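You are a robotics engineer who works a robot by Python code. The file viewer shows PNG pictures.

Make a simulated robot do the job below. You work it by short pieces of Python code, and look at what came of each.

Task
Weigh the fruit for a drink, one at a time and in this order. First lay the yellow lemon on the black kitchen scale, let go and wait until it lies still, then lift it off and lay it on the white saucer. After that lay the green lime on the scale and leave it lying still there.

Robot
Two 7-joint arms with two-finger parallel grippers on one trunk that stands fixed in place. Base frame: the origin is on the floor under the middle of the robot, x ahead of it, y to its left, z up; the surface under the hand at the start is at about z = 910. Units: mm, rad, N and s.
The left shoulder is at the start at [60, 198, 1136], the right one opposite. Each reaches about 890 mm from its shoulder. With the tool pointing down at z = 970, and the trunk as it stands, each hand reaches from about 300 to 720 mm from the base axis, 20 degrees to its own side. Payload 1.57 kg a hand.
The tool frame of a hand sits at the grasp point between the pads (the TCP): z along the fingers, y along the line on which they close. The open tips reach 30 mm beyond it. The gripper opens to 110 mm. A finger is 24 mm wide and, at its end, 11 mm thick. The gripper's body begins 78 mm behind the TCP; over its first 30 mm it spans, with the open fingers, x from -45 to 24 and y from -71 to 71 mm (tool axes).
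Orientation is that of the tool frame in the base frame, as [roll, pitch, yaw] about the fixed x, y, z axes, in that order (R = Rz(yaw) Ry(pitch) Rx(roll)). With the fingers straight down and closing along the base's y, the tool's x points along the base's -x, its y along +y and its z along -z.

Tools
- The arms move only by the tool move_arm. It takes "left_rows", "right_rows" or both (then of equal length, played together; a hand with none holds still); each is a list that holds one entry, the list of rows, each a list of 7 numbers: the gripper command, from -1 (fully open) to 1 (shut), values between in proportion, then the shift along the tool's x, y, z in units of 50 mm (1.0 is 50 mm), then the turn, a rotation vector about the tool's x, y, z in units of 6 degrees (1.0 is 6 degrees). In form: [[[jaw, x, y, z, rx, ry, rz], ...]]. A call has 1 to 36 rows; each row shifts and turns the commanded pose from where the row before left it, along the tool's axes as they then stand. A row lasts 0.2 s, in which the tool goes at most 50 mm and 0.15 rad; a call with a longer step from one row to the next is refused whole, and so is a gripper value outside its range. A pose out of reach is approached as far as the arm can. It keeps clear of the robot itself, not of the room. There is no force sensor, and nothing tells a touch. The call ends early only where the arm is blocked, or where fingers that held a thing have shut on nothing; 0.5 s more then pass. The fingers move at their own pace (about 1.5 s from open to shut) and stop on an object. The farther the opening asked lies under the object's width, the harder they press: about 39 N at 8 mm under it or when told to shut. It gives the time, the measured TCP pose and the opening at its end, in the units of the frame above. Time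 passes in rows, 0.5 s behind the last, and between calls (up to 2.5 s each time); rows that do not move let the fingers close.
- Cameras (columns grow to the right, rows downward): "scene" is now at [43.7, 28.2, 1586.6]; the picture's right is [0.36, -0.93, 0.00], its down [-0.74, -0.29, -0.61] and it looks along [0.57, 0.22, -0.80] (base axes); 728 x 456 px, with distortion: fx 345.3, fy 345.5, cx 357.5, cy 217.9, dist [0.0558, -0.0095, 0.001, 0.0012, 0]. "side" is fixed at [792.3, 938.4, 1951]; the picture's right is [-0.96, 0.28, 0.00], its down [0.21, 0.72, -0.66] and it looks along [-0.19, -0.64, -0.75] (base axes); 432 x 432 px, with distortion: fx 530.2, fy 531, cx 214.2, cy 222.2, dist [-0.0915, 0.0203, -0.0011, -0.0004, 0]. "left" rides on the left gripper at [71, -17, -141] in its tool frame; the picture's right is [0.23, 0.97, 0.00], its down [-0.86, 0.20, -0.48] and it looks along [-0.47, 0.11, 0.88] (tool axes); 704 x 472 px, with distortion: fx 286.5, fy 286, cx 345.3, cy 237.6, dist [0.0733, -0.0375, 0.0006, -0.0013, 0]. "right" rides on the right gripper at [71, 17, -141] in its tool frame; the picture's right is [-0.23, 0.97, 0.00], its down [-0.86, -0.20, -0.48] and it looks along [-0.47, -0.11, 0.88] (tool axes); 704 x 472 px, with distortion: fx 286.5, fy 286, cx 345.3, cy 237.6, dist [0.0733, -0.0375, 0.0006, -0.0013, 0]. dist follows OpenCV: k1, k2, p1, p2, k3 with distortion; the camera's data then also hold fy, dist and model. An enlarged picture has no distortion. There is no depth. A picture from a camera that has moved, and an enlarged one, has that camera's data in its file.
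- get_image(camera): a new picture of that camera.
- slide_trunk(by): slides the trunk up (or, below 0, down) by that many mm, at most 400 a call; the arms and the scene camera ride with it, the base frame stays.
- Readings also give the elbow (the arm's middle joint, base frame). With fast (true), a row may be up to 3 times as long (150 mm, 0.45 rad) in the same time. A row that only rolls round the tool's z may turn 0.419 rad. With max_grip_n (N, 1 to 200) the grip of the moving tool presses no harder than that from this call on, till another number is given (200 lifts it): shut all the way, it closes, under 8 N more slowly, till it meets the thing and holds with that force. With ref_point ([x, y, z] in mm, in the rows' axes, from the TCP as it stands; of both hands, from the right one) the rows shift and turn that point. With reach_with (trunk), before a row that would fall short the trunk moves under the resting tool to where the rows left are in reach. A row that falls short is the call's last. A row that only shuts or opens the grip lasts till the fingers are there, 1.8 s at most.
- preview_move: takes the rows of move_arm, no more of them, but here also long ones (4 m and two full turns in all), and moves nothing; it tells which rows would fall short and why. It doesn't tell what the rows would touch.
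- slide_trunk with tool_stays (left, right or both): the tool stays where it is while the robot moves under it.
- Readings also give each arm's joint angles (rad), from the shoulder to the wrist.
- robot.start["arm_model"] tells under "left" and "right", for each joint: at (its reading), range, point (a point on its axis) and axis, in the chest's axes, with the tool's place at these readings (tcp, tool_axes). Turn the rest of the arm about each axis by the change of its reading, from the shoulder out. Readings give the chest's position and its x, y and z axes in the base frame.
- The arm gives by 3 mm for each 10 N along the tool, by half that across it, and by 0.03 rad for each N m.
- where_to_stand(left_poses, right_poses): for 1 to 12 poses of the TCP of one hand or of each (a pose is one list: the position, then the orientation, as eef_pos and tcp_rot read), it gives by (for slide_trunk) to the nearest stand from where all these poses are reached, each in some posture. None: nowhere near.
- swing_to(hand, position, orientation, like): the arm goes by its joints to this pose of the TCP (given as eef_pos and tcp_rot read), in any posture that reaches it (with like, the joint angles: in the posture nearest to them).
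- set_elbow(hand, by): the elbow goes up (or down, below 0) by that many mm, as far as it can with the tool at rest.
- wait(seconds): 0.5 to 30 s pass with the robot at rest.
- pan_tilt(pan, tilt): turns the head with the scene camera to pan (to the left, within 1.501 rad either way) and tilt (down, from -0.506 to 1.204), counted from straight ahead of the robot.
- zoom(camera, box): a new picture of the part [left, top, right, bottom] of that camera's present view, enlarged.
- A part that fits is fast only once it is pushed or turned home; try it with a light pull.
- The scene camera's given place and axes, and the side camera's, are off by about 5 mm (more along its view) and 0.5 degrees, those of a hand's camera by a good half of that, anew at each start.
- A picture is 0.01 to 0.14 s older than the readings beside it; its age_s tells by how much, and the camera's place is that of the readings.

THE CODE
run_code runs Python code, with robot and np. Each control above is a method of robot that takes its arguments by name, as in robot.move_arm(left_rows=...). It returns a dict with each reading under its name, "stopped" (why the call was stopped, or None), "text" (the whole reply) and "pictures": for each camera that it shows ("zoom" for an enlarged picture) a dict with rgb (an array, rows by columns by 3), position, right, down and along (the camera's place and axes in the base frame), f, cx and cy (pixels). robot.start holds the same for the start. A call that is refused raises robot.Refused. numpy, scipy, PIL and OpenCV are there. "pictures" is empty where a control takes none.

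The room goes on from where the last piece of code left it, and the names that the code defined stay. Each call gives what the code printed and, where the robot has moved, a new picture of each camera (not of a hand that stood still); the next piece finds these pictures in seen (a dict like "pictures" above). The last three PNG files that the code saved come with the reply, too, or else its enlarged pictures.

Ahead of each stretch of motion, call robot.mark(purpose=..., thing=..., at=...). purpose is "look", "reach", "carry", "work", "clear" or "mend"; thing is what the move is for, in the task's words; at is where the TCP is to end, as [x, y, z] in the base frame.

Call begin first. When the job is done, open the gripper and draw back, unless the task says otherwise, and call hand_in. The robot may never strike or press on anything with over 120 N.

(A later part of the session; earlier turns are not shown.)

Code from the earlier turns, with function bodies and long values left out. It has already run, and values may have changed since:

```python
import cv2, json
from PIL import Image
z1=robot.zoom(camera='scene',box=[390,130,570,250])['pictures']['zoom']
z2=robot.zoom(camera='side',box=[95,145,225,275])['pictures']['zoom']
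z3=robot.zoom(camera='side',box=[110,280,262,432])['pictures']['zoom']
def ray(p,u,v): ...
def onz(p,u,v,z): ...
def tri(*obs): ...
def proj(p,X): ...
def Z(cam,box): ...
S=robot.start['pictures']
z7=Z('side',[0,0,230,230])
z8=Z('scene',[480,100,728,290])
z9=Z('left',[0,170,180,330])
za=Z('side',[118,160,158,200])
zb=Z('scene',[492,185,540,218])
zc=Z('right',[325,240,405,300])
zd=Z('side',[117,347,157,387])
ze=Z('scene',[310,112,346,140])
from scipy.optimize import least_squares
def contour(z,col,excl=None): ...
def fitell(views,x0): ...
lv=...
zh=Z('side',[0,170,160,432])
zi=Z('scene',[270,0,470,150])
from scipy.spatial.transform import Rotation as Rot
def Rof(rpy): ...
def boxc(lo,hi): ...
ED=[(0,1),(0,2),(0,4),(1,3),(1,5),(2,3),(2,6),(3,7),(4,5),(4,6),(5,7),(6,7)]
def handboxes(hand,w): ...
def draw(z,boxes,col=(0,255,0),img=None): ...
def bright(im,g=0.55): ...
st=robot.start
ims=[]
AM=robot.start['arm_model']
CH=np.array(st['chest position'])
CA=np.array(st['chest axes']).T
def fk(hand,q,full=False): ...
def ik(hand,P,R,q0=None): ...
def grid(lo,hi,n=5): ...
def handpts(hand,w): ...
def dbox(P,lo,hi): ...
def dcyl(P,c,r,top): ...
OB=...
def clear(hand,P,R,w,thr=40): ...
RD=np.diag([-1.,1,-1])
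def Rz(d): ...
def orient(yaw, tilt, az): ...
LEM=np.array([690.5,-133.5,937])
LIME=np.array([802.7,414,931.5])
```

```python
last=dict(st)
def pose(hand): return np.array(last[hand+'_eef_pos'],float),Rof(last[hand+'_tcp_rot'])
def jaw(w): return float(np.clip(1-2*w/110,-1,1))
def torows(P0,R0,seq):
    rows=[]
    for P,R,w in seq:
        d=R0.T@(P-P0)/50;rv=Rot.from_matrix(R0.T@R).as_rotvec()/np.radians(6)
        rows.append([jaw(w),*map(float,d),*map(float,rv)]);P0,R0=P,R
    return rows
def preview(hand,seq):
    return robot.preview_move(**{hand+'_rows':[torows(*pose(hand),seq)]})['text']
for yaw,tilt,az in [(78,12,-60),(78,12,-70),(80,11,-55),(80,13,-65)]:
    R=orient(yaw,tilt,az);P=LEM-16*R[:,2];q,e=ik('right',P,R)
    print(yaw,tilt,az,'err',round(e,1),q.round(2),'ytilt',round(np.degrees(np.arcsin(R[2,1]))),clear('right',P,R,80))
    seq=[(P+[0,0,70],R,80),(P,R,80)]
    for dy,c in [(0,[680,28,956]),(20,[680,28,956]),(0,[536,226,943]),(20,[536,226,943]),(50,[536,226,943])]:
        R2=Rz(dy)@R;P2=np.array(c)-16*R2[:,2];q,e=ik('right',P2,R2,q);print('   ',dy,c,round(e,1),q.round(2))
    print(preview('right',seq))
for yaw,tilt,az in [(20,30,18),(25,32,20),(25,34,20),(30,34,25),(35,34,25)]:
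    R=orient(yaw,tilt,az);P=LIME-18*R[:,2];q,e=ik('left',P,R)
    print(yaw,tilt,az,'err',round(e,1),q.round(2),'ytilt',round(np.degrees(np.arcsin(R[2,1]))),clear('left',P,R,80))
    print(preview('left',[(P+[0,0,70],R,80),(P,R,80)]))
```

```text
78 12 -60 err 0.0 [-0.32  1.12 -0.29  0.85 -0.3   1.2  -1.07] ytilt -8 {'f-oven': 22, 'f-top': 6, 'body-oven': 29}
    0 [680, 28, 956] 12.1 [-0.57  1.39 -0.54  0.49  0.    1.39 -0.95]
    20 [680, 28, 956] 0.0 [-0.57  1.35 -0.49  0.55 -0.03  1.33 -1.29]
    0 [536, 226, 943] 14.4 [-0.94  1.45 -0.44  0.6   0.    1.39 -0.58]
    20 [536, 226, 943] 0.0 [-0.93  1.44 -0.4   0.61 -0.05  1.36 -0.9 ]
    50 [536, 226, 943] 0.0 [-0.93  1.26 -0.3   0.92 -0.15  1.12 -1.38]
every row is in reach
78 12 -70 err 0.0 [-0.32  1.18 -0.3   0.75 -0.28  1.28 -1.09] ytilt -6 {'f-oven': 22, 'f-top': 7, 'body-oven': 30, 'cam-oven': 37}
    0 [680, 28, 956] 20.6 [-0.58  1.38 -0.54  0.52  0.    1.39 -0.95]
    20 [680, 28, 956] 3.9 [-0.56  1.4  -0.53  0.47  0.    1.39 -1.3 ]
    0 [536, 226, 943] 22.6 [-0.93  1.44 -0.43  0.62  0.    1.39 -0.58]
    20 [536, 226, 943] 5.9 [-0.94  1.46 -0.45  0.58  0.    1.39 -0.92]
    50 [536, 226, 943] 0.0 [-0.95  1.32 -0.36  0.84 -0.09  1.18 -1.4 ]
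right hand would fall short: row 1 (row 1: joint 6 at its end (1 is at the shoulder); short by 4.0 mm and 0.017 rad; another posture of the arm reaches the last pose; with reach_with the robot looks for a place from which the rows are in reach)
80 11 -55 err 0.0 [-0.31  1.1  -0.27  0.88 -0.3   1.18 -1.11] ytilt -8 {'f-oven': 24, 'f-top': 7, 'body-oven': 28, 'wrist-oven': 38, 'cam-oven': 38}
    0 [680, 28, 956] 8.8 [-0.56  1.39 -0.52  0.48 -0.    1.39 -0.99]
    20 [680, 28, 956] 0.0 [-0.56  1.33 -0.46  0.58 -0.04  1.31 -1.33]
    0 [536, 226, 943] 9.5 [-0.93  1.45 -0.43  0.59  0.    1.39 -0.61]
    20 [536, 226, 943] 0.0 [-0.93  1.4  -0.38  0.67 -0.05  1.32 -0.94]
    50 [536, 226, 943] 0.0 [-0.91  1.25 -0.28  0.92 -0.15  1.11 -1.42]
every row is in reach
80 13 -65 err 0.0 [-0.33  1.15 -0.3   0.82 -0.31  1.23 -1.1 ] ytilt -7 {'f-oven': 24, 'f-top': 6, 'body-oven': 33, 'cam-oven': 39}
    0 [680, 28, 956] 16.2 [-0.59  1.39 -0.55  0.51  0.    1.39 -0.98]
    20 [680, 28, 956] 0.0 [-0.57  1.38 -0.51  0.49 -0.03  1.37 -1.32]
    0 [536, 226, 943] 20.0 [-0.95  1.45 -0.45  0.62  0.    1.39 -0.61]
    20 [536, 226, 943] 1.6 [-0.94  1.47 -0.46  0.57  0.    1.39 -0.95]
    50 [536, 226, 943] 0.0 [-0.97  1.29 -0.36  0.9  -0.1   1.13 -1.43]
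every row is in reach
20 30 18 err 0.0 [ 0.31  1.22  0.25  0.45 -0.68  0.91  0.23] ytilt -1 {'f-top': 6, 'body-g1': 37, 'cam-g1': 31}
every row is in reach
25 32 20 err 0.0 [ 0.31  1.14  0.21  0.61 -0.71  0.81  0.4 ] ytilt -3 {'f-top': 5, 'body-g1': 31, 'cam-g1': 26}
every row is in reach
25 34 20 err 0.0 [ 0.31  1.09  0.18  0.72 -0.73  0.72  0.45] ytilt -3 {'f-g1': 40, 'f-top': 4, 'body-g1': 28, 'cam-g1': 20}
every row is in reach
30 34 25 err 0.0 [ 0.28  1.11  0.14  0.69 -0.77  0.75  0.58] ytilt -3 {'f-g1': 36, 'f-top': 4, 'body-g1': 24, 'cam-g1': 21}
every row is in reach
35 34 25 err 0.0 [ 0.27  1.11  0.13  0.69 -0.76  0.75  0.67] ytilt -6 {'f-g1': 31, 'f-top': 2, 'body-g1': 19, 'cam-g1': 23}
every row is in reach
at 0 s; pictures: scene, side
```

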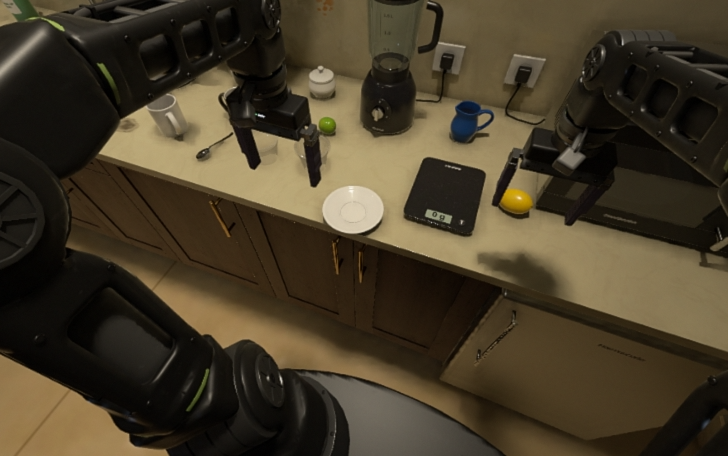

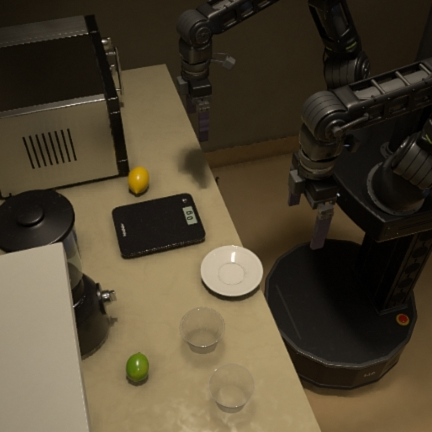

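```python
from math import comb
from scipy.spatial.transform import Slerp
def ease(n,a=0.3,b=0.3):
    t=(np.arange(n)+.5)/n;v=np.minimum(1,np.minimum(t/a if a else 1,(1-t)/b if b else 1))*np.ones(n);return np.cumsum(v)/v.sum()
def curve(ctrl,R0,R1,w0,w1,step=36,rs=(0,1),a=0.3,b=0.3):
    C=np.array(ctrl,float);k=len(C)-1;t=np.linspace(0,1,400)
    B=sum(comb(k,i)*((1-t)**(k-i)*t**i)[:,None]*C[i] for i in range(k+1))
    L=np.r_[0,np.cumsum(np.linalg.norm(np.diff(B,axis=0),axis=1))];L/=L[-1]
    sl=Slerp([0,1],Rot.from_matrix([R0,R1]))
    for n in range(2,37):
        seq=[];ok=True;Pp,Rp=C[0],R0
        for s in ease(n,a,b):
            P=np.array([np.interp(s,L,B[:,i]) for i in range(3)]);u=float(np.clip((s-rs[0])/(rs[1]-rs[0]),0,1));R=sl(u).as_matrix()
            if np.linalg.norm(P-Pp)>step or Rot.from_matrix(Rp.T@R).magnitude()>0.145: ok=False;break
            seq.append((P,R,w0+(w1-w0)*u));Pp,Rp=P,R
        if ok: return seq
    raise ValueError
def check(hand,seq,w=None):
    m={}
    for P,R,ww in seq:
        for k,v in clear(hand,P,R,w or ww).items(): m[k]=min(m.get(k,999),v)
    print(len(seq),'rows',m);t=preview(hand,seq);print(t);return 'every row is in reach' in t
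def go(seqs,**kw):
    global last
    n=max(len(s) for s in seqs.values())
    args={h+'_rows':[torows(*pose(h),s+[s[-1]]*(n-len(s)))] for h,s in seqs.items()}
    r=robot.move_arm(**args,**kw);last={**last,**r};print(r['text'],'\nstopped',r['stopped'])
    for h,s in seqs.items():
        P,R=pose(h);print(h,'err',(P-s[-1][0]).round(1),round(Rot.from_matrix(R.T@s[-1][1]).magnitude(),4))
    return r
RL=orient(79,11.5,-55);PL=LEM-16*RL[:,2]
pre=PL-65*RL[:,2]
P0,R0=pose('right')
seq=curve([P0,pre-85*RL[:,2]+[-15,0,0],pre],R0,RL,110,86,rs=(0,0.92))
if check('right',seq):
    robot.mark(purpose='reach',thing='yellow lemon',at=PL.round().tolist())
    r=go({'right':seq})
```

```text
15 rows {'f-oven': 25, 'body-oven': 33}
every row is in reach
t: 4.0
left_eef_pos: [407.6, 309.1, 1169.0]
left_tcp_rot: [-3.141, 0.0, 3.141]
left_gripper_width: 109.8
left_joint angles: [0.7, -0.11, 0.625, 1.798, -0.288, 1.412, -0.035]
left_elbow: [70.1, 285.2, 1433.2]
right_eef_pos: [680.4, -118.8, 1015.4]
right_tcp_rot: [-2.998, -0.141, -1.777]
right_gripper_width: 87.6
right_joint angles: [-0.365, 1.014, -0.258, 0.867, -0.319, 1.288, -1.077]
right_elbow: [324.2, -159.9, 1293.9]
right joints allow a turn about the tool's z of: [4.363, -2.094]
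trunk travel left (down, up): [-584.0, 6.0]
chest position: [2.8, 0.0, 1135.9]
chest axes: [[1.0, 0.0, -0.0018], [0.0, 1.0, -0.0006], [0.0018, 0.0006, 1.0]]
head pan, tilt: [0.367, 0.92] 
stopped None
right err [-0.8  1.5 -1. ] 0.0051
at 4 s; pictures: scene, right, side
```

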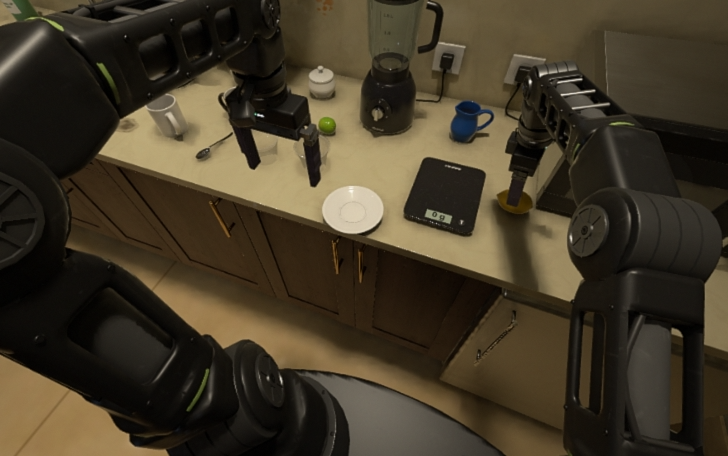

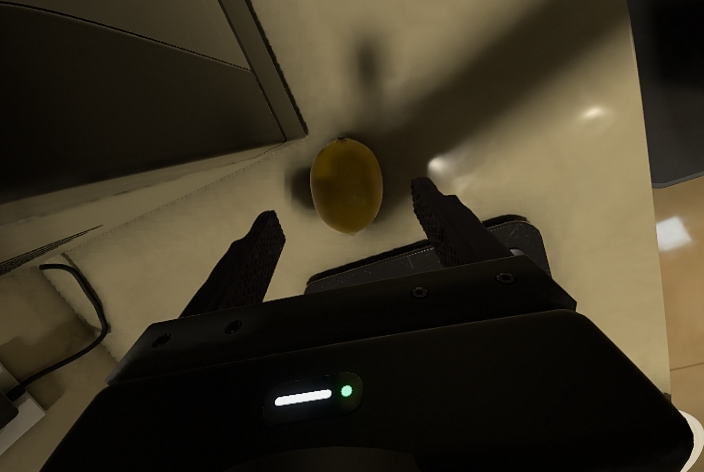

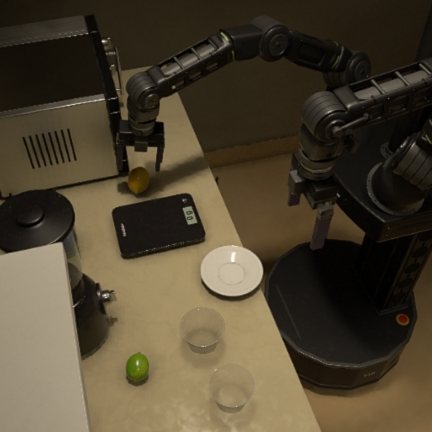

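```python
y1=Z('right',[240,110,460,258]); y2=Z('side',[90,95,210,215])
def ellpts(c,a,b,th,pitch=0):
    ax=np.array([np.cos(th)*np.cos(pitch),np.sin(th)*np.cos(pitch),np.sin(pitch)]);M=np.eye(3)*b+np.outer(ax,ax)*(a-b)
    u=np.random.default_rng(0).normal(size=(4000,3));u/=np.linalg.norm(u,axis=1)[:,None];return u@M+c
def overlay(z,pts,img=None,col=(255,0,0)):
    img=bright(z['rgb']) if img is None else img
    cv2.polylines(img,[cv2.convexHull(proj(z,pts).astype(np.int32))],True,col,1);return img
P,R=pose('right');hb=handboxes('right',87.6)
im=overlay(y1,ellpts(LEM,39,29,1.33));draw(y1,[hb[k]@R.T+P for k in('f1','f2')],img=im)
Image.fromarray(im).save('a.png')
im=overlay(y2,ellpts(LEM,39,29,1.33));Image.fromarray(im).save('b.png')
print('oven corner',onz(seen['right'],307,135,920))
```

```text
oven corner [ 706.29510102 -180.03831744  920.        ]
at 4 s; pictures: a.png, b.png
```

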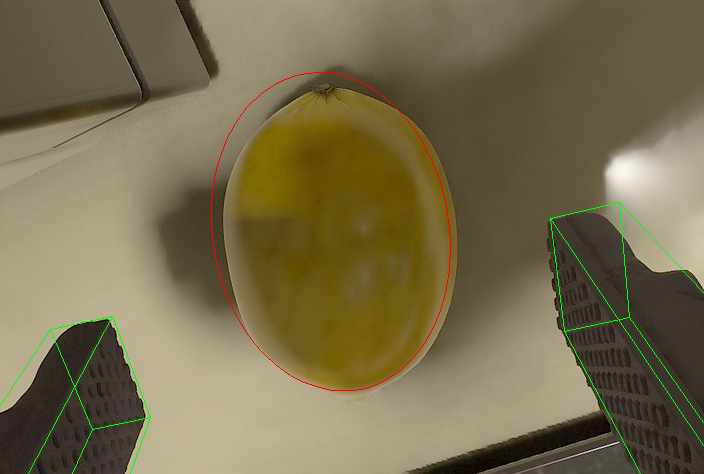

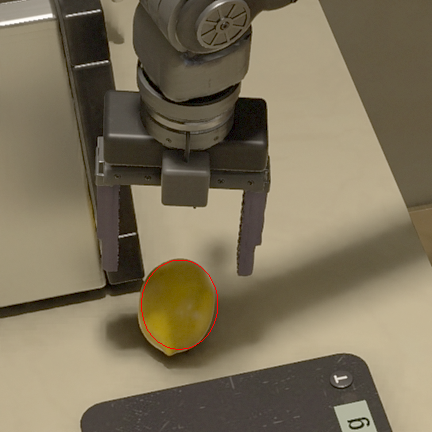

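```python
print(onz(y1,340,243,936.5))
LEM=np.array([689.3,-131.5,937]);PL=LEM-16.5*RL[:,2]
P0,R0=pose('right')
seq=curve([P0,PL],R0,RL,86,80,step=18,a=0.2,b=0.5)
if check('right',seq):
    seq+=[(PL,RL,80),(PL,RL,0)]
    r=go({'right':seq},max_grip_n=14)
```

```text
[ 689.14171759 -131.69068505  936.5       ]
6 rows {'f-oven': 25, 'body-oven': 30, 'f-top': 7}
every row is in reach
t: 8.3
left_eef_pos: [407.6, 309.0, 1169.1]
left_tcp_rot: [-3.141, 0.0, 3.141]
left_gripper_width: 109.8
left_joint angles: [0.7, -0.11, 0.625, 1.798, -0.288, 1.412, -0.035]
left_elbow: [70.1, 285.2, 1433.2]
right_eef_pos: [687.1, -131.9, 955.4]
right_tcp_rot: [-2.992, -0.135, -1.769]
right_gripper_width: 53.3
right_joint angles: [-0.314, 1.077, -0.257, 0.915, -0.328, 1.157, -1.079]
right_elbow: [335.9, -162.8, 1273.6]
right joints allow a turn about the tool's z of: [4.538, -2.094]
trunk travel left (down, up): [-584.0, 6.0]
chest position: [2.8, -0.1, 1135.9]
chest axes: [[1.0, 0.0, -0.0018], [0.0, 1.0, -0.0005], [0.0018, 0.0005, 1.0]]
head pan, tilt: [0.367, 0.92] 
stopped None
right err [-0.3 -3.1  2.2] 0.0073
at 8 s; pictures: scene, right, side
```

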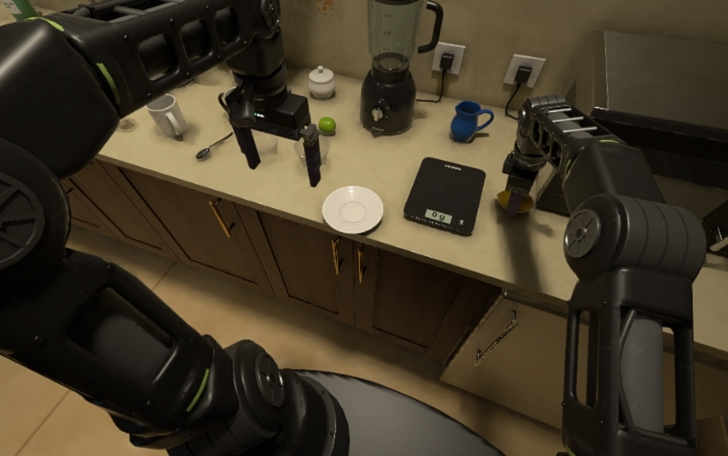

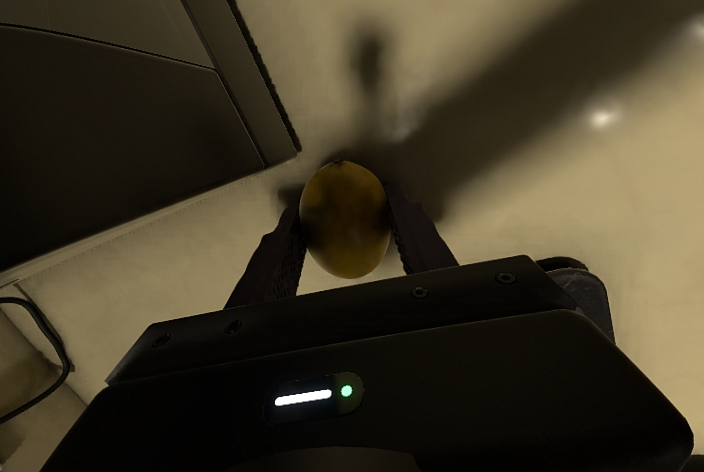

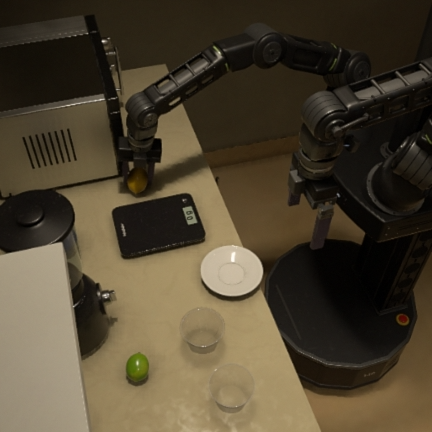

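```python
Pg,Rg=pose('right')
def ortho(p,z,x0,x1,y0,y1,s=1.0):
    X,Y=np.meshgrid(np.arange(x0,x1,s),np.arange(y0,y1,s));q=proj(p,np.stack([X.ravel(),Y.ravel(),np.full(X.size,z)],1)).reshape(*X.shape,2).astype(np.float32)
    return cv2.remap(p['rgb'],q[...,0],q[...,1],cv2.INTER_LINEAR)
# front edge of the counter seen from side (occluding) and from scene / hands
for name,p,ys in [('side',S['side'],(-100,-60)),('side',S['side'],(20,100)),('scene',S['scene'],(20,100)),('right',S['right'],(20,100)),('left',S['left'],(20,100)),('rightnow',seen['right'],(-200,-120))]:
    out=[]
    for z in (900,910):
        o=ortho(p,z,440,510,*ys,s=0.5).astype(float).mean((0,2));g=np.diff(o);out.append(440+0.25+0.5*np.argmax(np.abs(g)))
    print(name,out)
ims=[bright(ortho(p,908,440,900,100,600)) for p in (Z('side',[90,220,302,432]),Z('scene',[200,80,440,250]))]
Image.fromarray(np.hstack(ims)).save('a.png')
y3=Z('right',[240,140,460,290])
Image.fromarray(overlay(y3,ellpts(LEM,38,28.5,1.33))).save('b.png')
```

```text
side [np.float64(481.75), np.float64(484.75)]
side [np.float64(481.75), np.float64(484.75)]
scene [np.float64(485.75), np.float64(479.25)]
right [np.float64(482.75), np.float64(482.25)]
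left [np.float64(480.25), np.float64(476.75)]
rightnow [np.float64(494.25), np.float64(502.25)]
at 8 s; pictures: a.png, b.png
```

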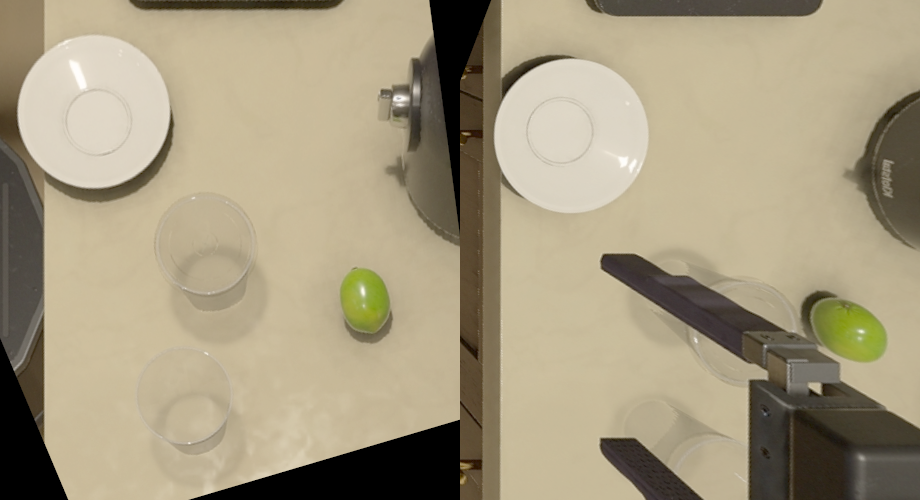

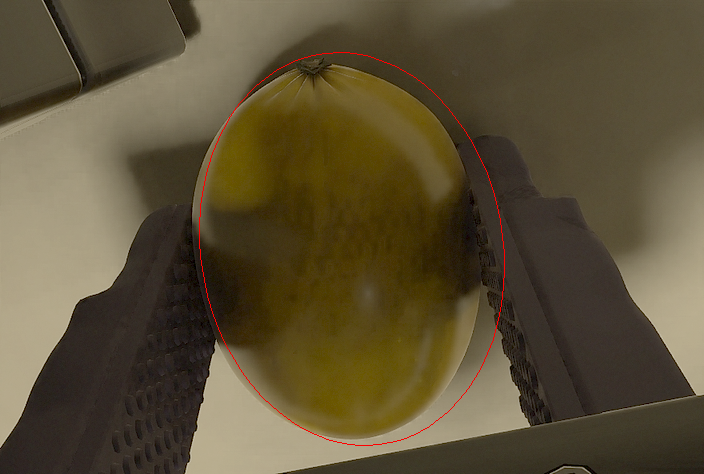

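```python
off=np.array([-3,0,19.])
RS=Rz(58)@Rg
PS=np.array([682,28,0.])-RS@off;PS[2]=Pg[2]+20.5
seq=curve([Pg,Pg+[-10,10,85],PS+[0,0,70],PS],Pg*0+Rg if False else Rg,RS,0,0,step=26,rs=(0.12,0.88),a=0.25,b=0.4)
for yaw,tilt,az in [(-46,14,-40),(-46,18,-40)]:
    R=orient(yaw,tilt,az);q,e=ik('left',np.array([682,28,956])-16*R[:,2],R);print(round(e,1),q.round(2))
if check('right',seq,55):
    robot.mark(purpose='carry',thing='yellow lemon',at=PS.round().tolist())
    r=go({'right':seq})
    y4=Z('side',[100,150,220,270]);y5=Z('scene',[390,140,510,245])
```

```text
0.0 [-0.01  1.03  0.48  1.05 -0.73  1.08 -0.25]
0.0 [ 0.04  0.98  0.49  1.17 -0.74  0.97 -0.23]
14 rows {'f-oven': 25, 'f-top': 14, 'body-oven': 28, 'wrist-oven': 40, 'cam-oven': 40, 'f-scale': 11}
every row is in reach
t: 11.4
left_eef_pos: [408.3, 309.0, 1170.0]
left_tcp_rot: [-3.14, 0.0, 3.141]
left_gripper_width: 109.8
left_joint angles: [0.7, -0.11, 0.625, 1.798, -0.288, 1.412, -0.035]
left_elbow: [70.1, 285.2, 1433.2]
right_eef_pos: [683.0, 27.4, 974.0]
right_tcp_rot: [-2.997, -0.134, -0.761]
right_gripper_width: 53.2
right_joint angles: [-0.391, 1.147, -0.003, 0.82, -0.417, 1.145, -1.869]
right_elbow: [332.2, -123.4, 1259.6]
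right joints allow a turn about the tool's z of: [5.236, -1.222]
trunk travel left (down, up): [-584.0, 6.0]
chest position: [2.2, 0.7, 1135.1]
chest axes: [[1.0, 0.0, -0.002], [0.0, 1.0, -0.0008], [0.002, 0.0008, 1.0]]
head pan, tilt: [0.367, 0.92] 
stopped None
right err [ 2.6  1.8 -1.9] 0.0071
at 11 s; pictures: scene, right, side, 047_zoom.png, 048_zoom.png
```

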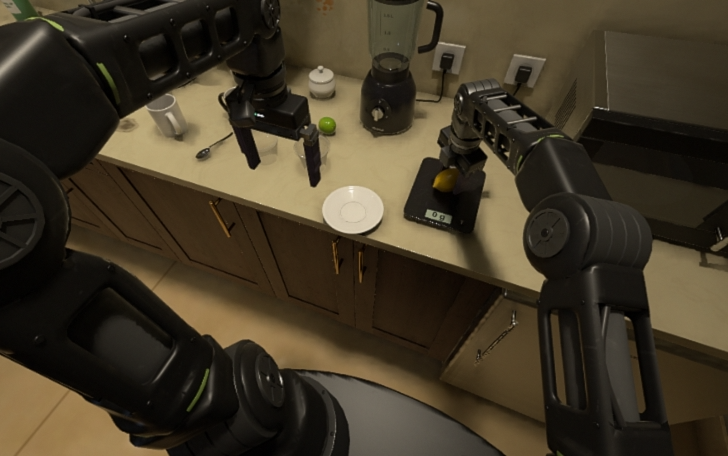

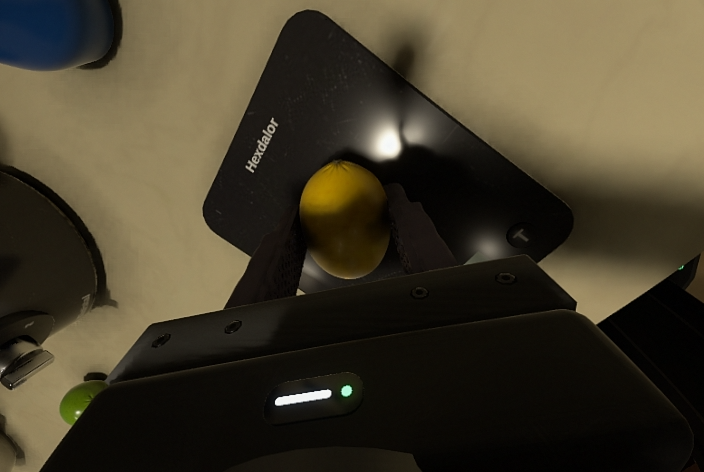

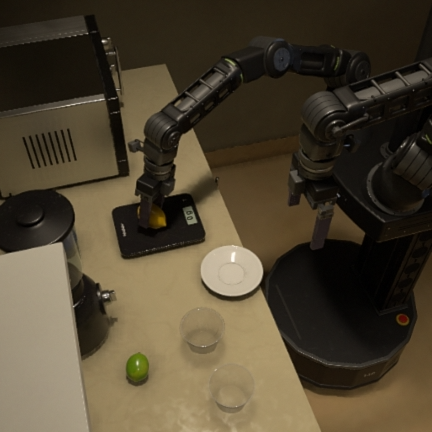

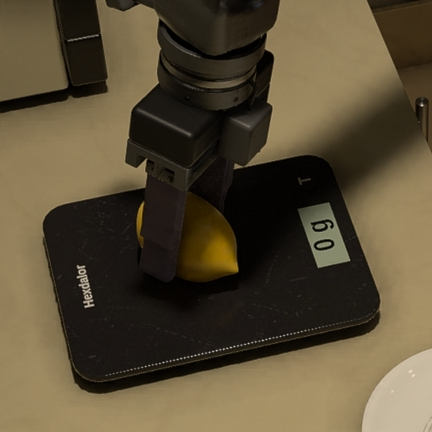

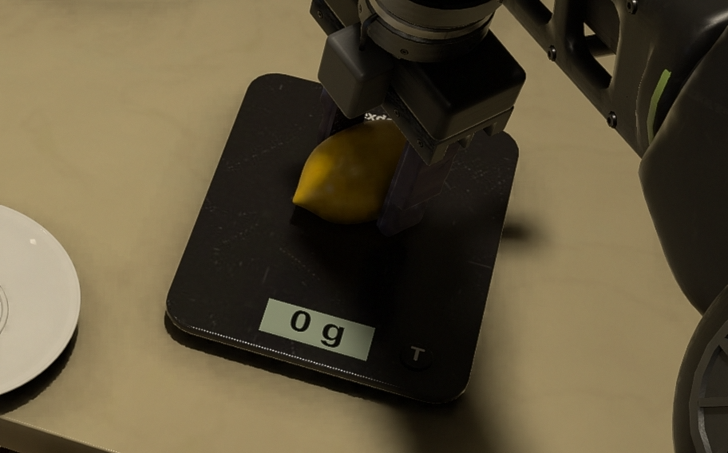

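```python
h=seen['right']
for z in (920,923,926,929):
    a=onz(h,520,236,z+1);b=onz(h,262,146,z);print(z,a.round(1),b.round(1),np.linalg.norm(a-b).round(1))
print(tri((h,520,236),(z1,301,347),(z2,297,184),(z9,324,126)),tri((h,262,146),(z1,270,141),(z2,95,281)))
print('nipple now',tri((y4,238,272),(y5,293,201)))
print('lime',tri((h,84,403),(zd,220,217),(ze,354,217)))
y6=Z('right',[240,140,460,290]);y7=Z('scene',[420,160,474,200]);y8=Z('side',[130,195,175,240])
P,R=pose('right');c=P+R@off;print(c)
hb=handboxes('right',53.2)
for n,y in zip('abc',(y6,y7,y8)):
    im=overlay(y,ellpts(c,37,27.3,1.33+np.radians(58)),img=bright(y['rgb'],0.45));draw(y,[hb[k]@R.T+P for k in('f1','f2')],img=im);Image.fromarray(im).save(n+'.png')
```

```text
920 [583.2 -22.4 921. ] [762.5  32.9 920. ] 187.6
923 [584.9 -22.6 924. ] [761.5  31.9 923. ] 184.8
926 [586.6 -22.9 927. ] [760.5  30.8 926. ] 182.0
929 [588.3 -23.1 930. ] [759.5  29.8 929. ] 179.2
(array([587.1, -27.2, 930.9]), [4.4, 1.4, 3.4, 6.9]) (array([762.2,  29. , 928.7]), [2.8, 0.4, 2.9])
nipple now (array([659.1,  61.7, 946. ]), [1.2, 1.2])
lime (array([802.1, 414.3, 931.2]), [0.9, 2.4, 1.6])
[684.55406     29.70056472 954.9660225 ]
at 11 s; pictures: a.png, b.png, c.png
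```

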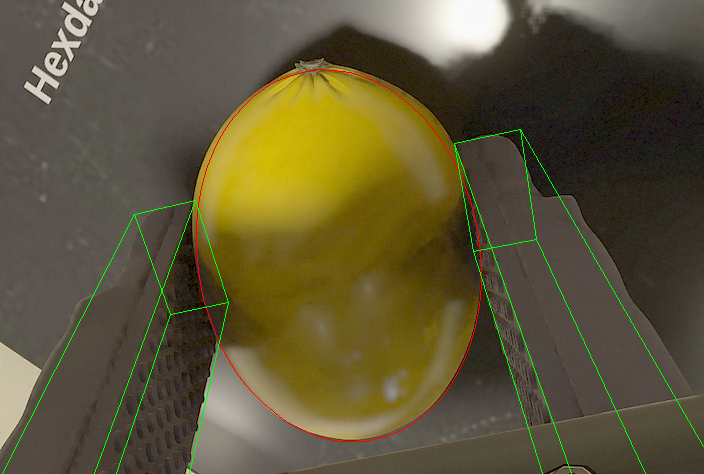

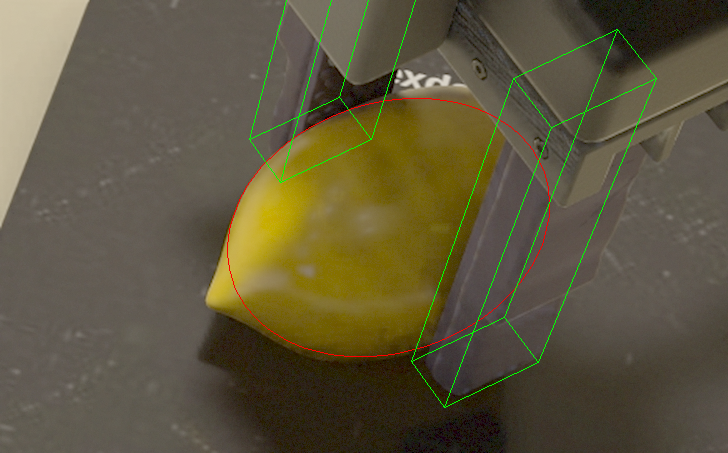

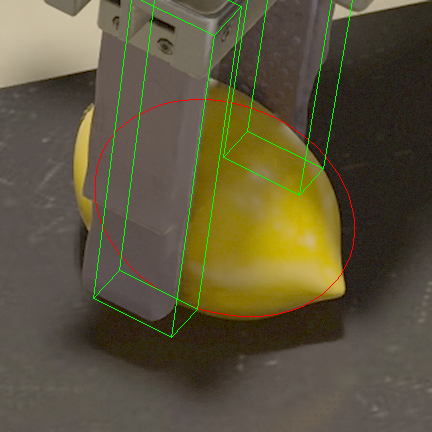

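```python
P,R=pose('right');P2=P+[0,0,-2]
robot.mark(purpose='carry',thing='yellow lemon',at=P2.round().tolist())
r=go({'right':[(P2,R,0),(P2,R,0)]})
y9=Z('scene',[390,140,510,245])
robot.mark(purpose='clear',thing='yellow lemon',at=P2.round().tolist())
P,R=pose('right')
r=go({'right':[(P,R,82)]})
y10=Z('scene',[390,140,510,245])
```

```text
t: 11.9
left_eef_pos: [408.3, 309.0, 1170.0]
left_tcp_rot: [-3.14, 0.0, 3.141]
left_gripper_width: 109.8
left_joint angles: [0.7, -0.11, 0.625, 1.798, -0.288, 1.412, -0.035]
left_elbow: [70.1, 285.2, 1433.2]
right_eef_pos: [681.8, 27.4, 972.7]
right_tcp_rot: [-2.997, -0.134, -0.761]
right_gripper_width: 53.2
right_joint angles: [-0.391, 1.145, -0.005, 0.827, -0.417, 1.14, -1.868]
right_elbow: [331.9, -123.8, 1264.6]
right joints allow a turn about the tool's z of: [5.236, -1.222]
trunk travel left (down, up): [-584.0, 6.0]
chest position: [2.2, 0.7, 1135.1]
chest axes: [[1.0, 0.0, -0.0019], [0.0, 1.0, -0.0009], [0.0019, 0.0009, 1.0]]
head pan, tilt: [0.367, 0.92] 
stopped None
right err [-1.2  0.   0.7] 0.0
t: 12.9
left_eef_pos: [408.3, 309.0, 1170.0]
left_tcp_rot: [-3.14, 0.0, 3.141]
left_gripper_width: 109.8
left_joint angles: [0.7, -0.11, 0.625, 1.798, -0.288, 1.412, -0.035]
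left_elbow: [70.1, 285.2, 1433.2]
right_eef_pos: [682.0, 27.2, 972.7]
right_tcp_rot: [-2.997, -0.134, -0.761]
right_gripper_width: 82.2
right_joint angles: [-0.391, 1.147, -0.003, 0.824, -0.417, 1.141, -1.868]
right_elbow: [335.0, -127.8, 1261.0]
right joints allow a turn about the tool's z of: [5.236, -1.222]
trunk travel left (down, up): [-584.0, 6.0]
chest position: [2.1, 0.7, 1135.1]
chest axes: [[1.0, 0.0, -0.0019], [0.0, 1.0, -0.0009], [0.0019, 0.0009, 1.0]]
head pan, tilt: [0.367, 0.92] 
stopped None
right err [ 0.2 -0.2  0. ] 0.0
at 13 s; pictures: scene, right, side, 054_zoom.png, 056_zoom.png
```

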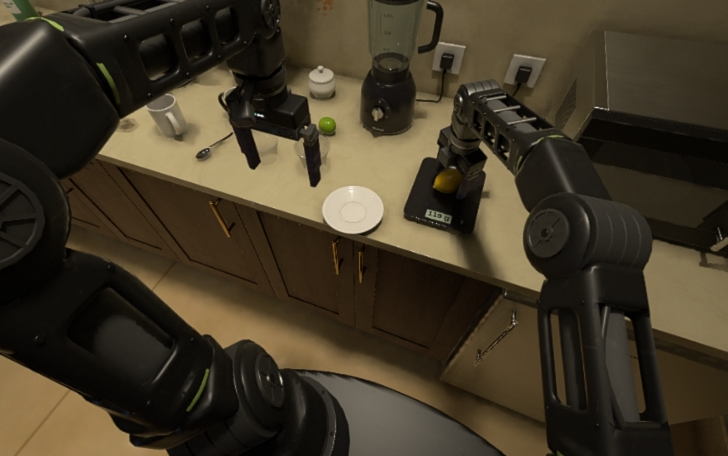

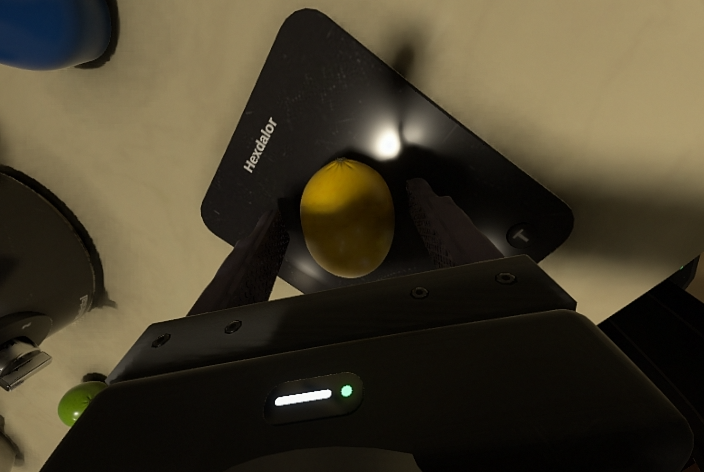

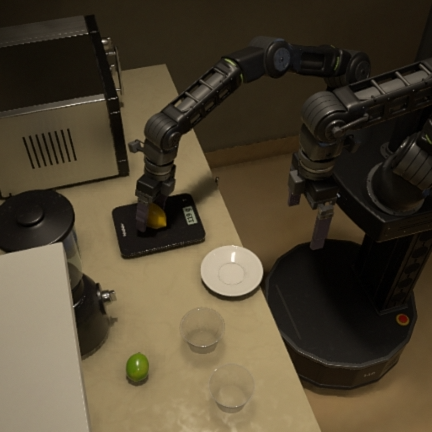

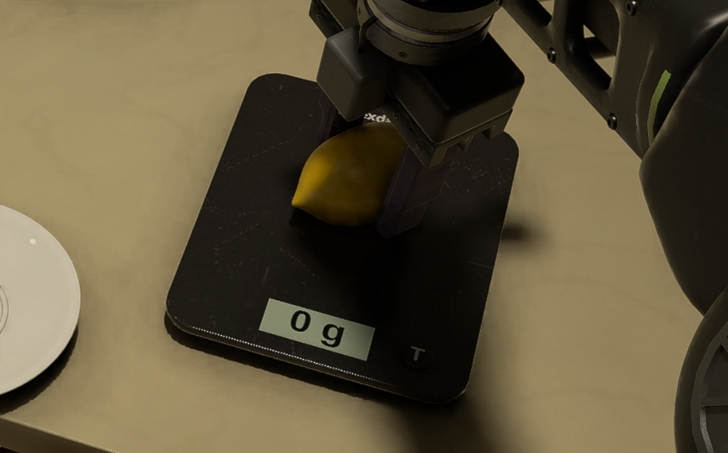

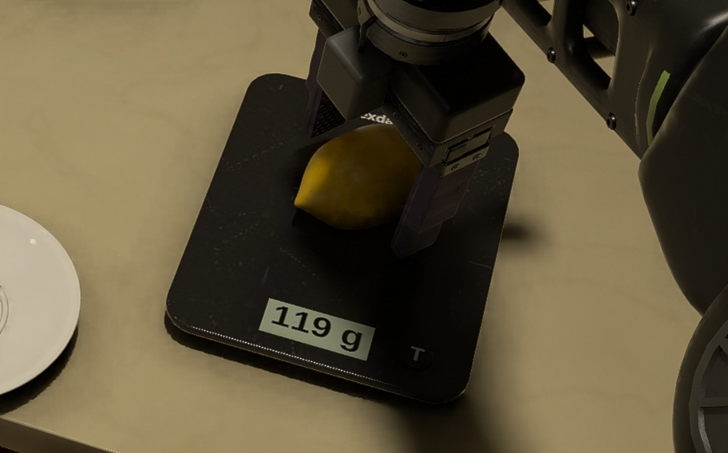

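```python
P,R=pose('right');E=np.array([545,-160,1085.])
seq=curve([P,P-90*R[:,2],P-125*R[:,2],E],R,R,82,82,step=36)
if check('right',seq):
    robot.mark(purpose='clear',thing='yellow lemon',at=E.tolist())
    r=go({'right':seq})
    w1=Z('scene',[390,140,510,245]);w2=Z('side',[110,175,210,275])
```

```text
12 rows {'f-top': 31, 'f-scale': 11}
every row is in reach
t: 16.0
left_eef_pos: [408.2, 309.0, 1169.7]
left_tcp_rot: [-3.141, 0.0, 3.141]
left_gripper_width: 109.8
left_joint angles: [0.7, -0.106, 0.625, 1.796, -0.29, 1.412, -0.033]
left_elbow: [73.4, 286.1, 1431.4]
right_eef_pos: [545.0, -160.0, 1083.0]
right_tcp_rot: [-2.997, -0.134, -0.761]
right_gripper_width: 82.2
right_joint angles: [-0.279, 0.318, -0.073, 1.717, -0.405, 1.014, -2.016]
right_elbow: [187.9, -264.2, 1410.1]
right joints allow a turn about the tool's z of: [5.934, -1.047]
trunk travel left (down, up): [-584.0, 6.0]
chest position: [1.6, 0.8, 1135.2]
chest axes: [[1.0, 0.0, -0.0014], [0.0, 1.0, -0.0003], [0.0014, 0.0003, 1.0]]
head pan, tilt: [0.367, 0.92] 
stopped None
right err [ 0.  0. -2.] 0.0
at 16 s; pictures: scene, right, side, 060_zoom.png, 061_zoom.png
```

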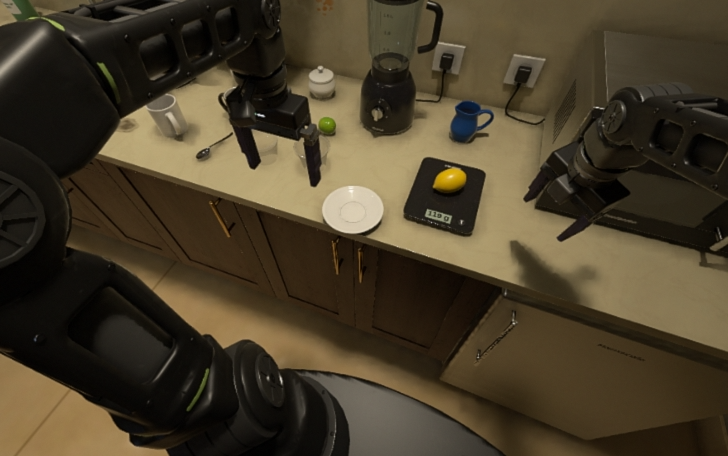

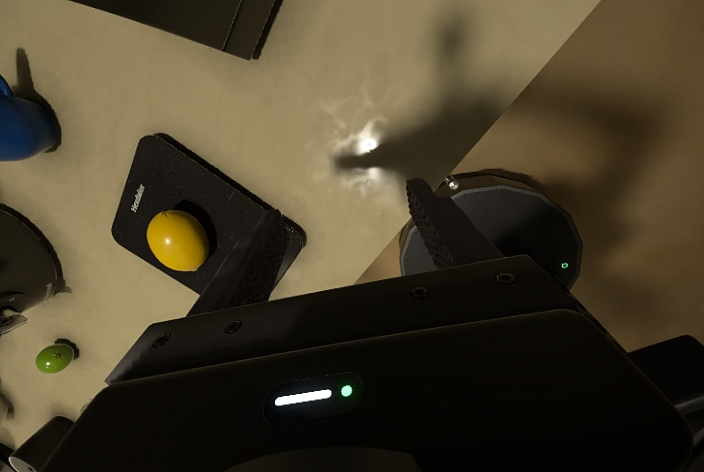

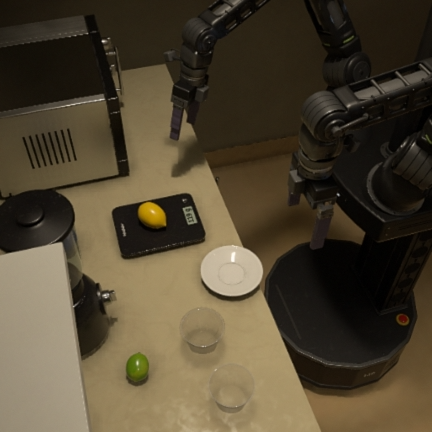

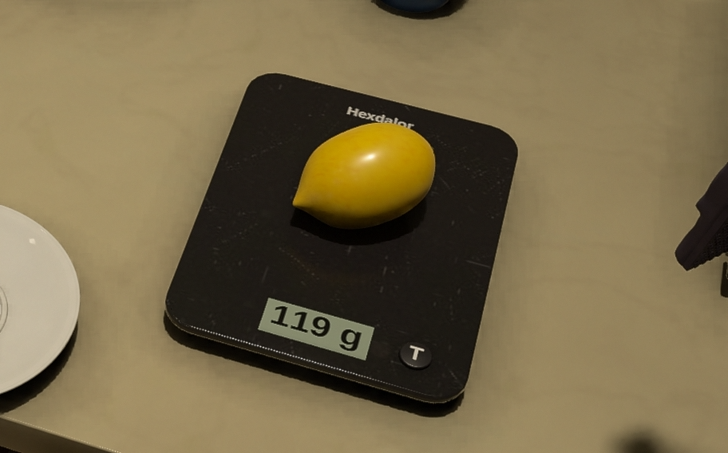

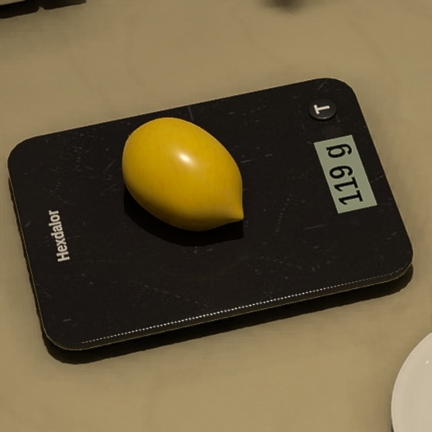

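```python
w3=Z('right',[120,195,240,285])
x,res=fitell([(w,contour(w,'y')) for w in (w1,w2,w3)],[684,28,954,38,28,2.3]);print(x,res)
LEM2=np.array([x[0],x[1],953.5]);ang=np.degrees(x[5])-180
assert np.linalg.norm(LEM2[:2]-[684,28])<8 and abs(ang+46)<10
RL2=orient(ang,14,ang+5);PL2=LEM2-16*RL2[:,2];pre=PL2-75*RL2[:,2]
P0,R0=pose('left')
seq=curve([P0,pre-100*RL2[:,2]+[-15,10,0],pre],R0,RL2,110,86,step=42,rs=(0,0.85))
if check('left',seq):
    robot.mark(purpose='reach',thing='yellow lemon',at=PL2.round().tolist())
    r=go({'left':seq})
    w4=Z('side',[110,175,210,275]);w5=Z('left',[240,100,460,250]);w6=Z('right',[120,195,240,285])
```

```text
[685.07  26.47 957.33  41.07  25.93   2.27] 2.3662416882059465
14 rows {}
every row is in reach
t: 19.7
left_eef_pos: [668.4, 41.9, 1043.4]
left_tcp_rot: [3.118, 0.241, 2.273]
left_gripper_width: 87.3
left_joint angles: [0.063, 0.958, 0.679, 1.042, -0.817, 1.257, -0.293]
left_elbow: [328.9, 245.5, 1281.9]
right_eef_pos: [545.0, -160.5, 1082.7]
right_tcp_rot: [-2.997, -0.134, -0.761]
right_gripper_width: 82.2
right_joint angles: [-0.279, 0.314, -0.073, 1.721, -0.407, 1.012, -2.014]
right_elbow: [186.0, -263.9, 1412.7]
left joints allow a turn about the tool's z of: [2.793, -3.491]
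trunk travel left (down, up): [-584.0, 6.0]
chest position: [3.8, -0.9, 1135.7]
chest axes: [[1.0, 0.0, -0.0022], [0.0, 1.0, 0.0002], [0.0022, -0.0002, 1.0]]
head pan, tilt: [0.367, 0.92] 
stopped None
left err [-1.1 -0.1  1.6] 0.0068
at 20 s; pictures: scene, left, side, 066_zoom.png, 067_zoom.png, 068_zoom.png
```

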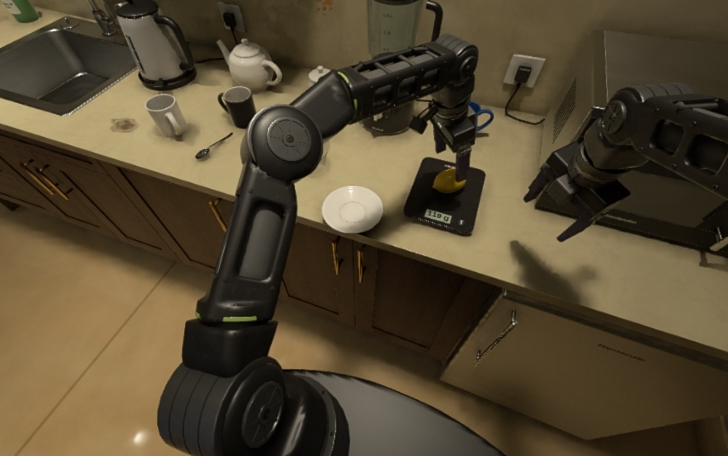

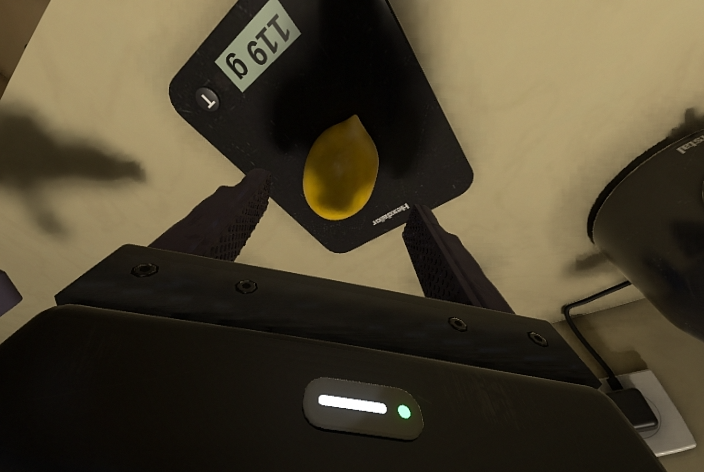

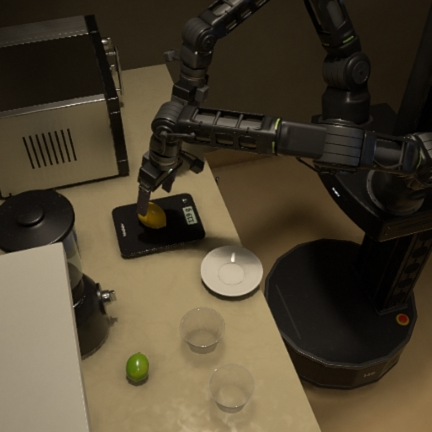

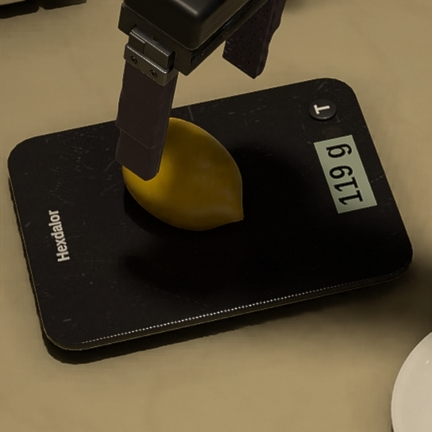

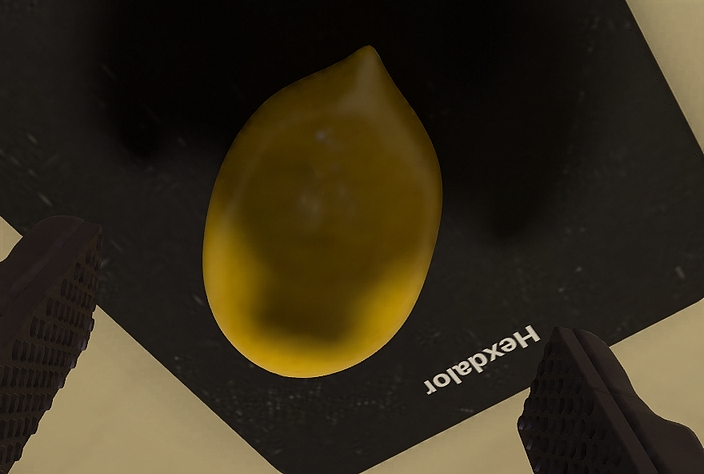

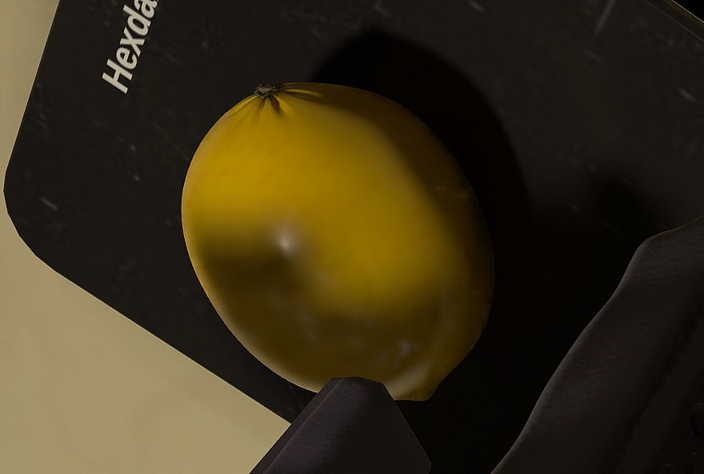

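```python
a=Z('side',[130,195,175,240]);r=robot.wait(seconds=1.0);last={**last,**r};b=Z('side',[130,195,175,240]);w7=Z('left',[240,100,460,250])
def cen(z):
    im=z['rgb'].astype(int);m=((im[...,0]-im[...,2])>22)&(im[...,2]<0.45*im[...,0])
    n,l,s,c=cv2.connectedComponentsWithStats(m.astype(np.uint8));i=1+np.argmax(s[1:,4]);return c[i].round(2),s[i,4]
print(cen(a),cen(b),cen(w5),cen(w7))
print(onz(w7,*cen(w7)[0],954),LEM2)
print(onz(seen['left'],207,100,928),onz(seen['left'],391,215,927))
Image.fromarray(overlay(w7,ellpts(LEM2,38,28,np.radians(ang)))).save('a.png')
```

```text
(array([229.5 , 209.53]), np.int32(41480)) (array([229.6 , 209.72]), np.int32(41410)) (array([322.66, 221.25]), np.int32(58612)) (array([323.09, 221.95]), np.int32(58620))
[674.12842303  27.87217419 954.        ] [685.07  26.47 953.5 ]
[577.11530681 -29.11948375 928.        ] [756.30047708  29.03494873 927.        ]
at 21 s; pictures: scene, side, a.png
```

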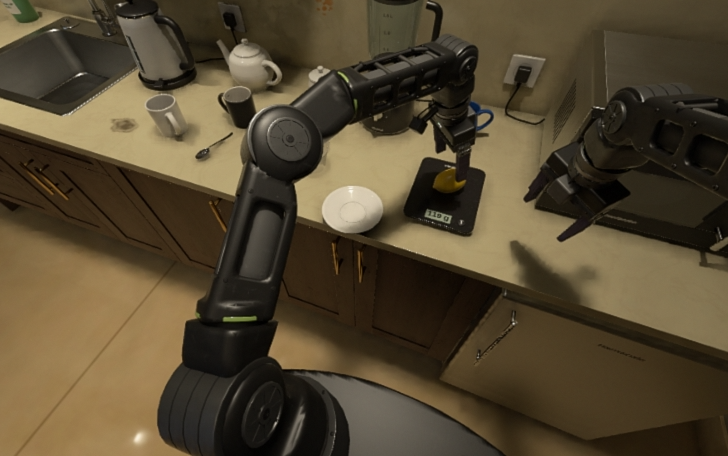

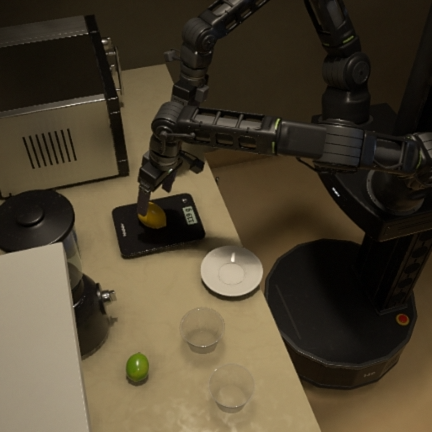

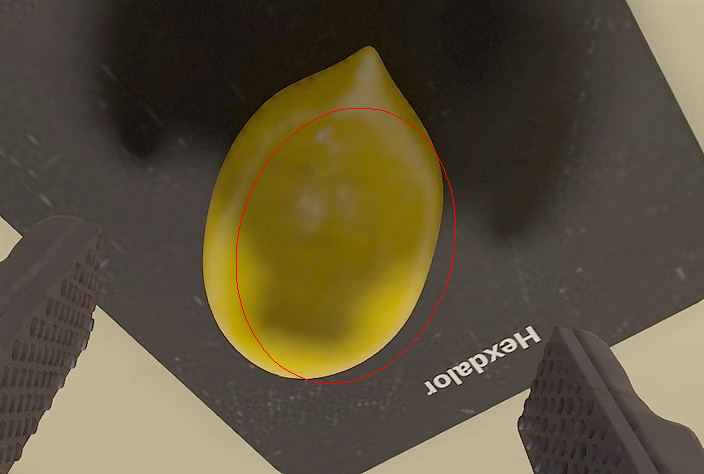

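```python
P,R=pose('left');hb=handboxes('left',last['left_gripper_width']);F=[hb[k]@R.T+P for k in('f1','f2')]
v1=Z('left',[190,110,520,330]);v2=Z('side',[120,160,195,235]);v3=Z('scene',[400,115,500,205]);v4=Z('right',[60,190,300,350])
ims=[draw(v,F,img=overlay(v,ellpts(LEM2,38,28,np.radians(ang)),img=bright(v['rgb'],0.45))) for v in (v1,v2,v3,v4)]
Image.fromarray(ims[0]).save('a.png');Image.fromarray(np.hstack([ims[1],ims[2][:432]])).save('b.png');Image.fromarray(ims[3]).save('c.png')
print(R.T@(v1['position']-P), [R.T@v1[k] for k in('right','down','along')])
Pr,Rr=pose('right');print(Rr.T@(v4['position']-Pr))
```

```text
[  70.88622109  -17.84303028 -141.72064045] [array([ 2.25373074e-01,  9.74376828e-01, -4.74734554e-04]), array([-0.85552947,  0.19769983, -0.47860238]), array([-0.46622289,  0.10826573,  0.87801891])]
[  73.69259811   16.98395281 -139.57466221]
at 21 s; pictures: a.png, b.png, c.png
```

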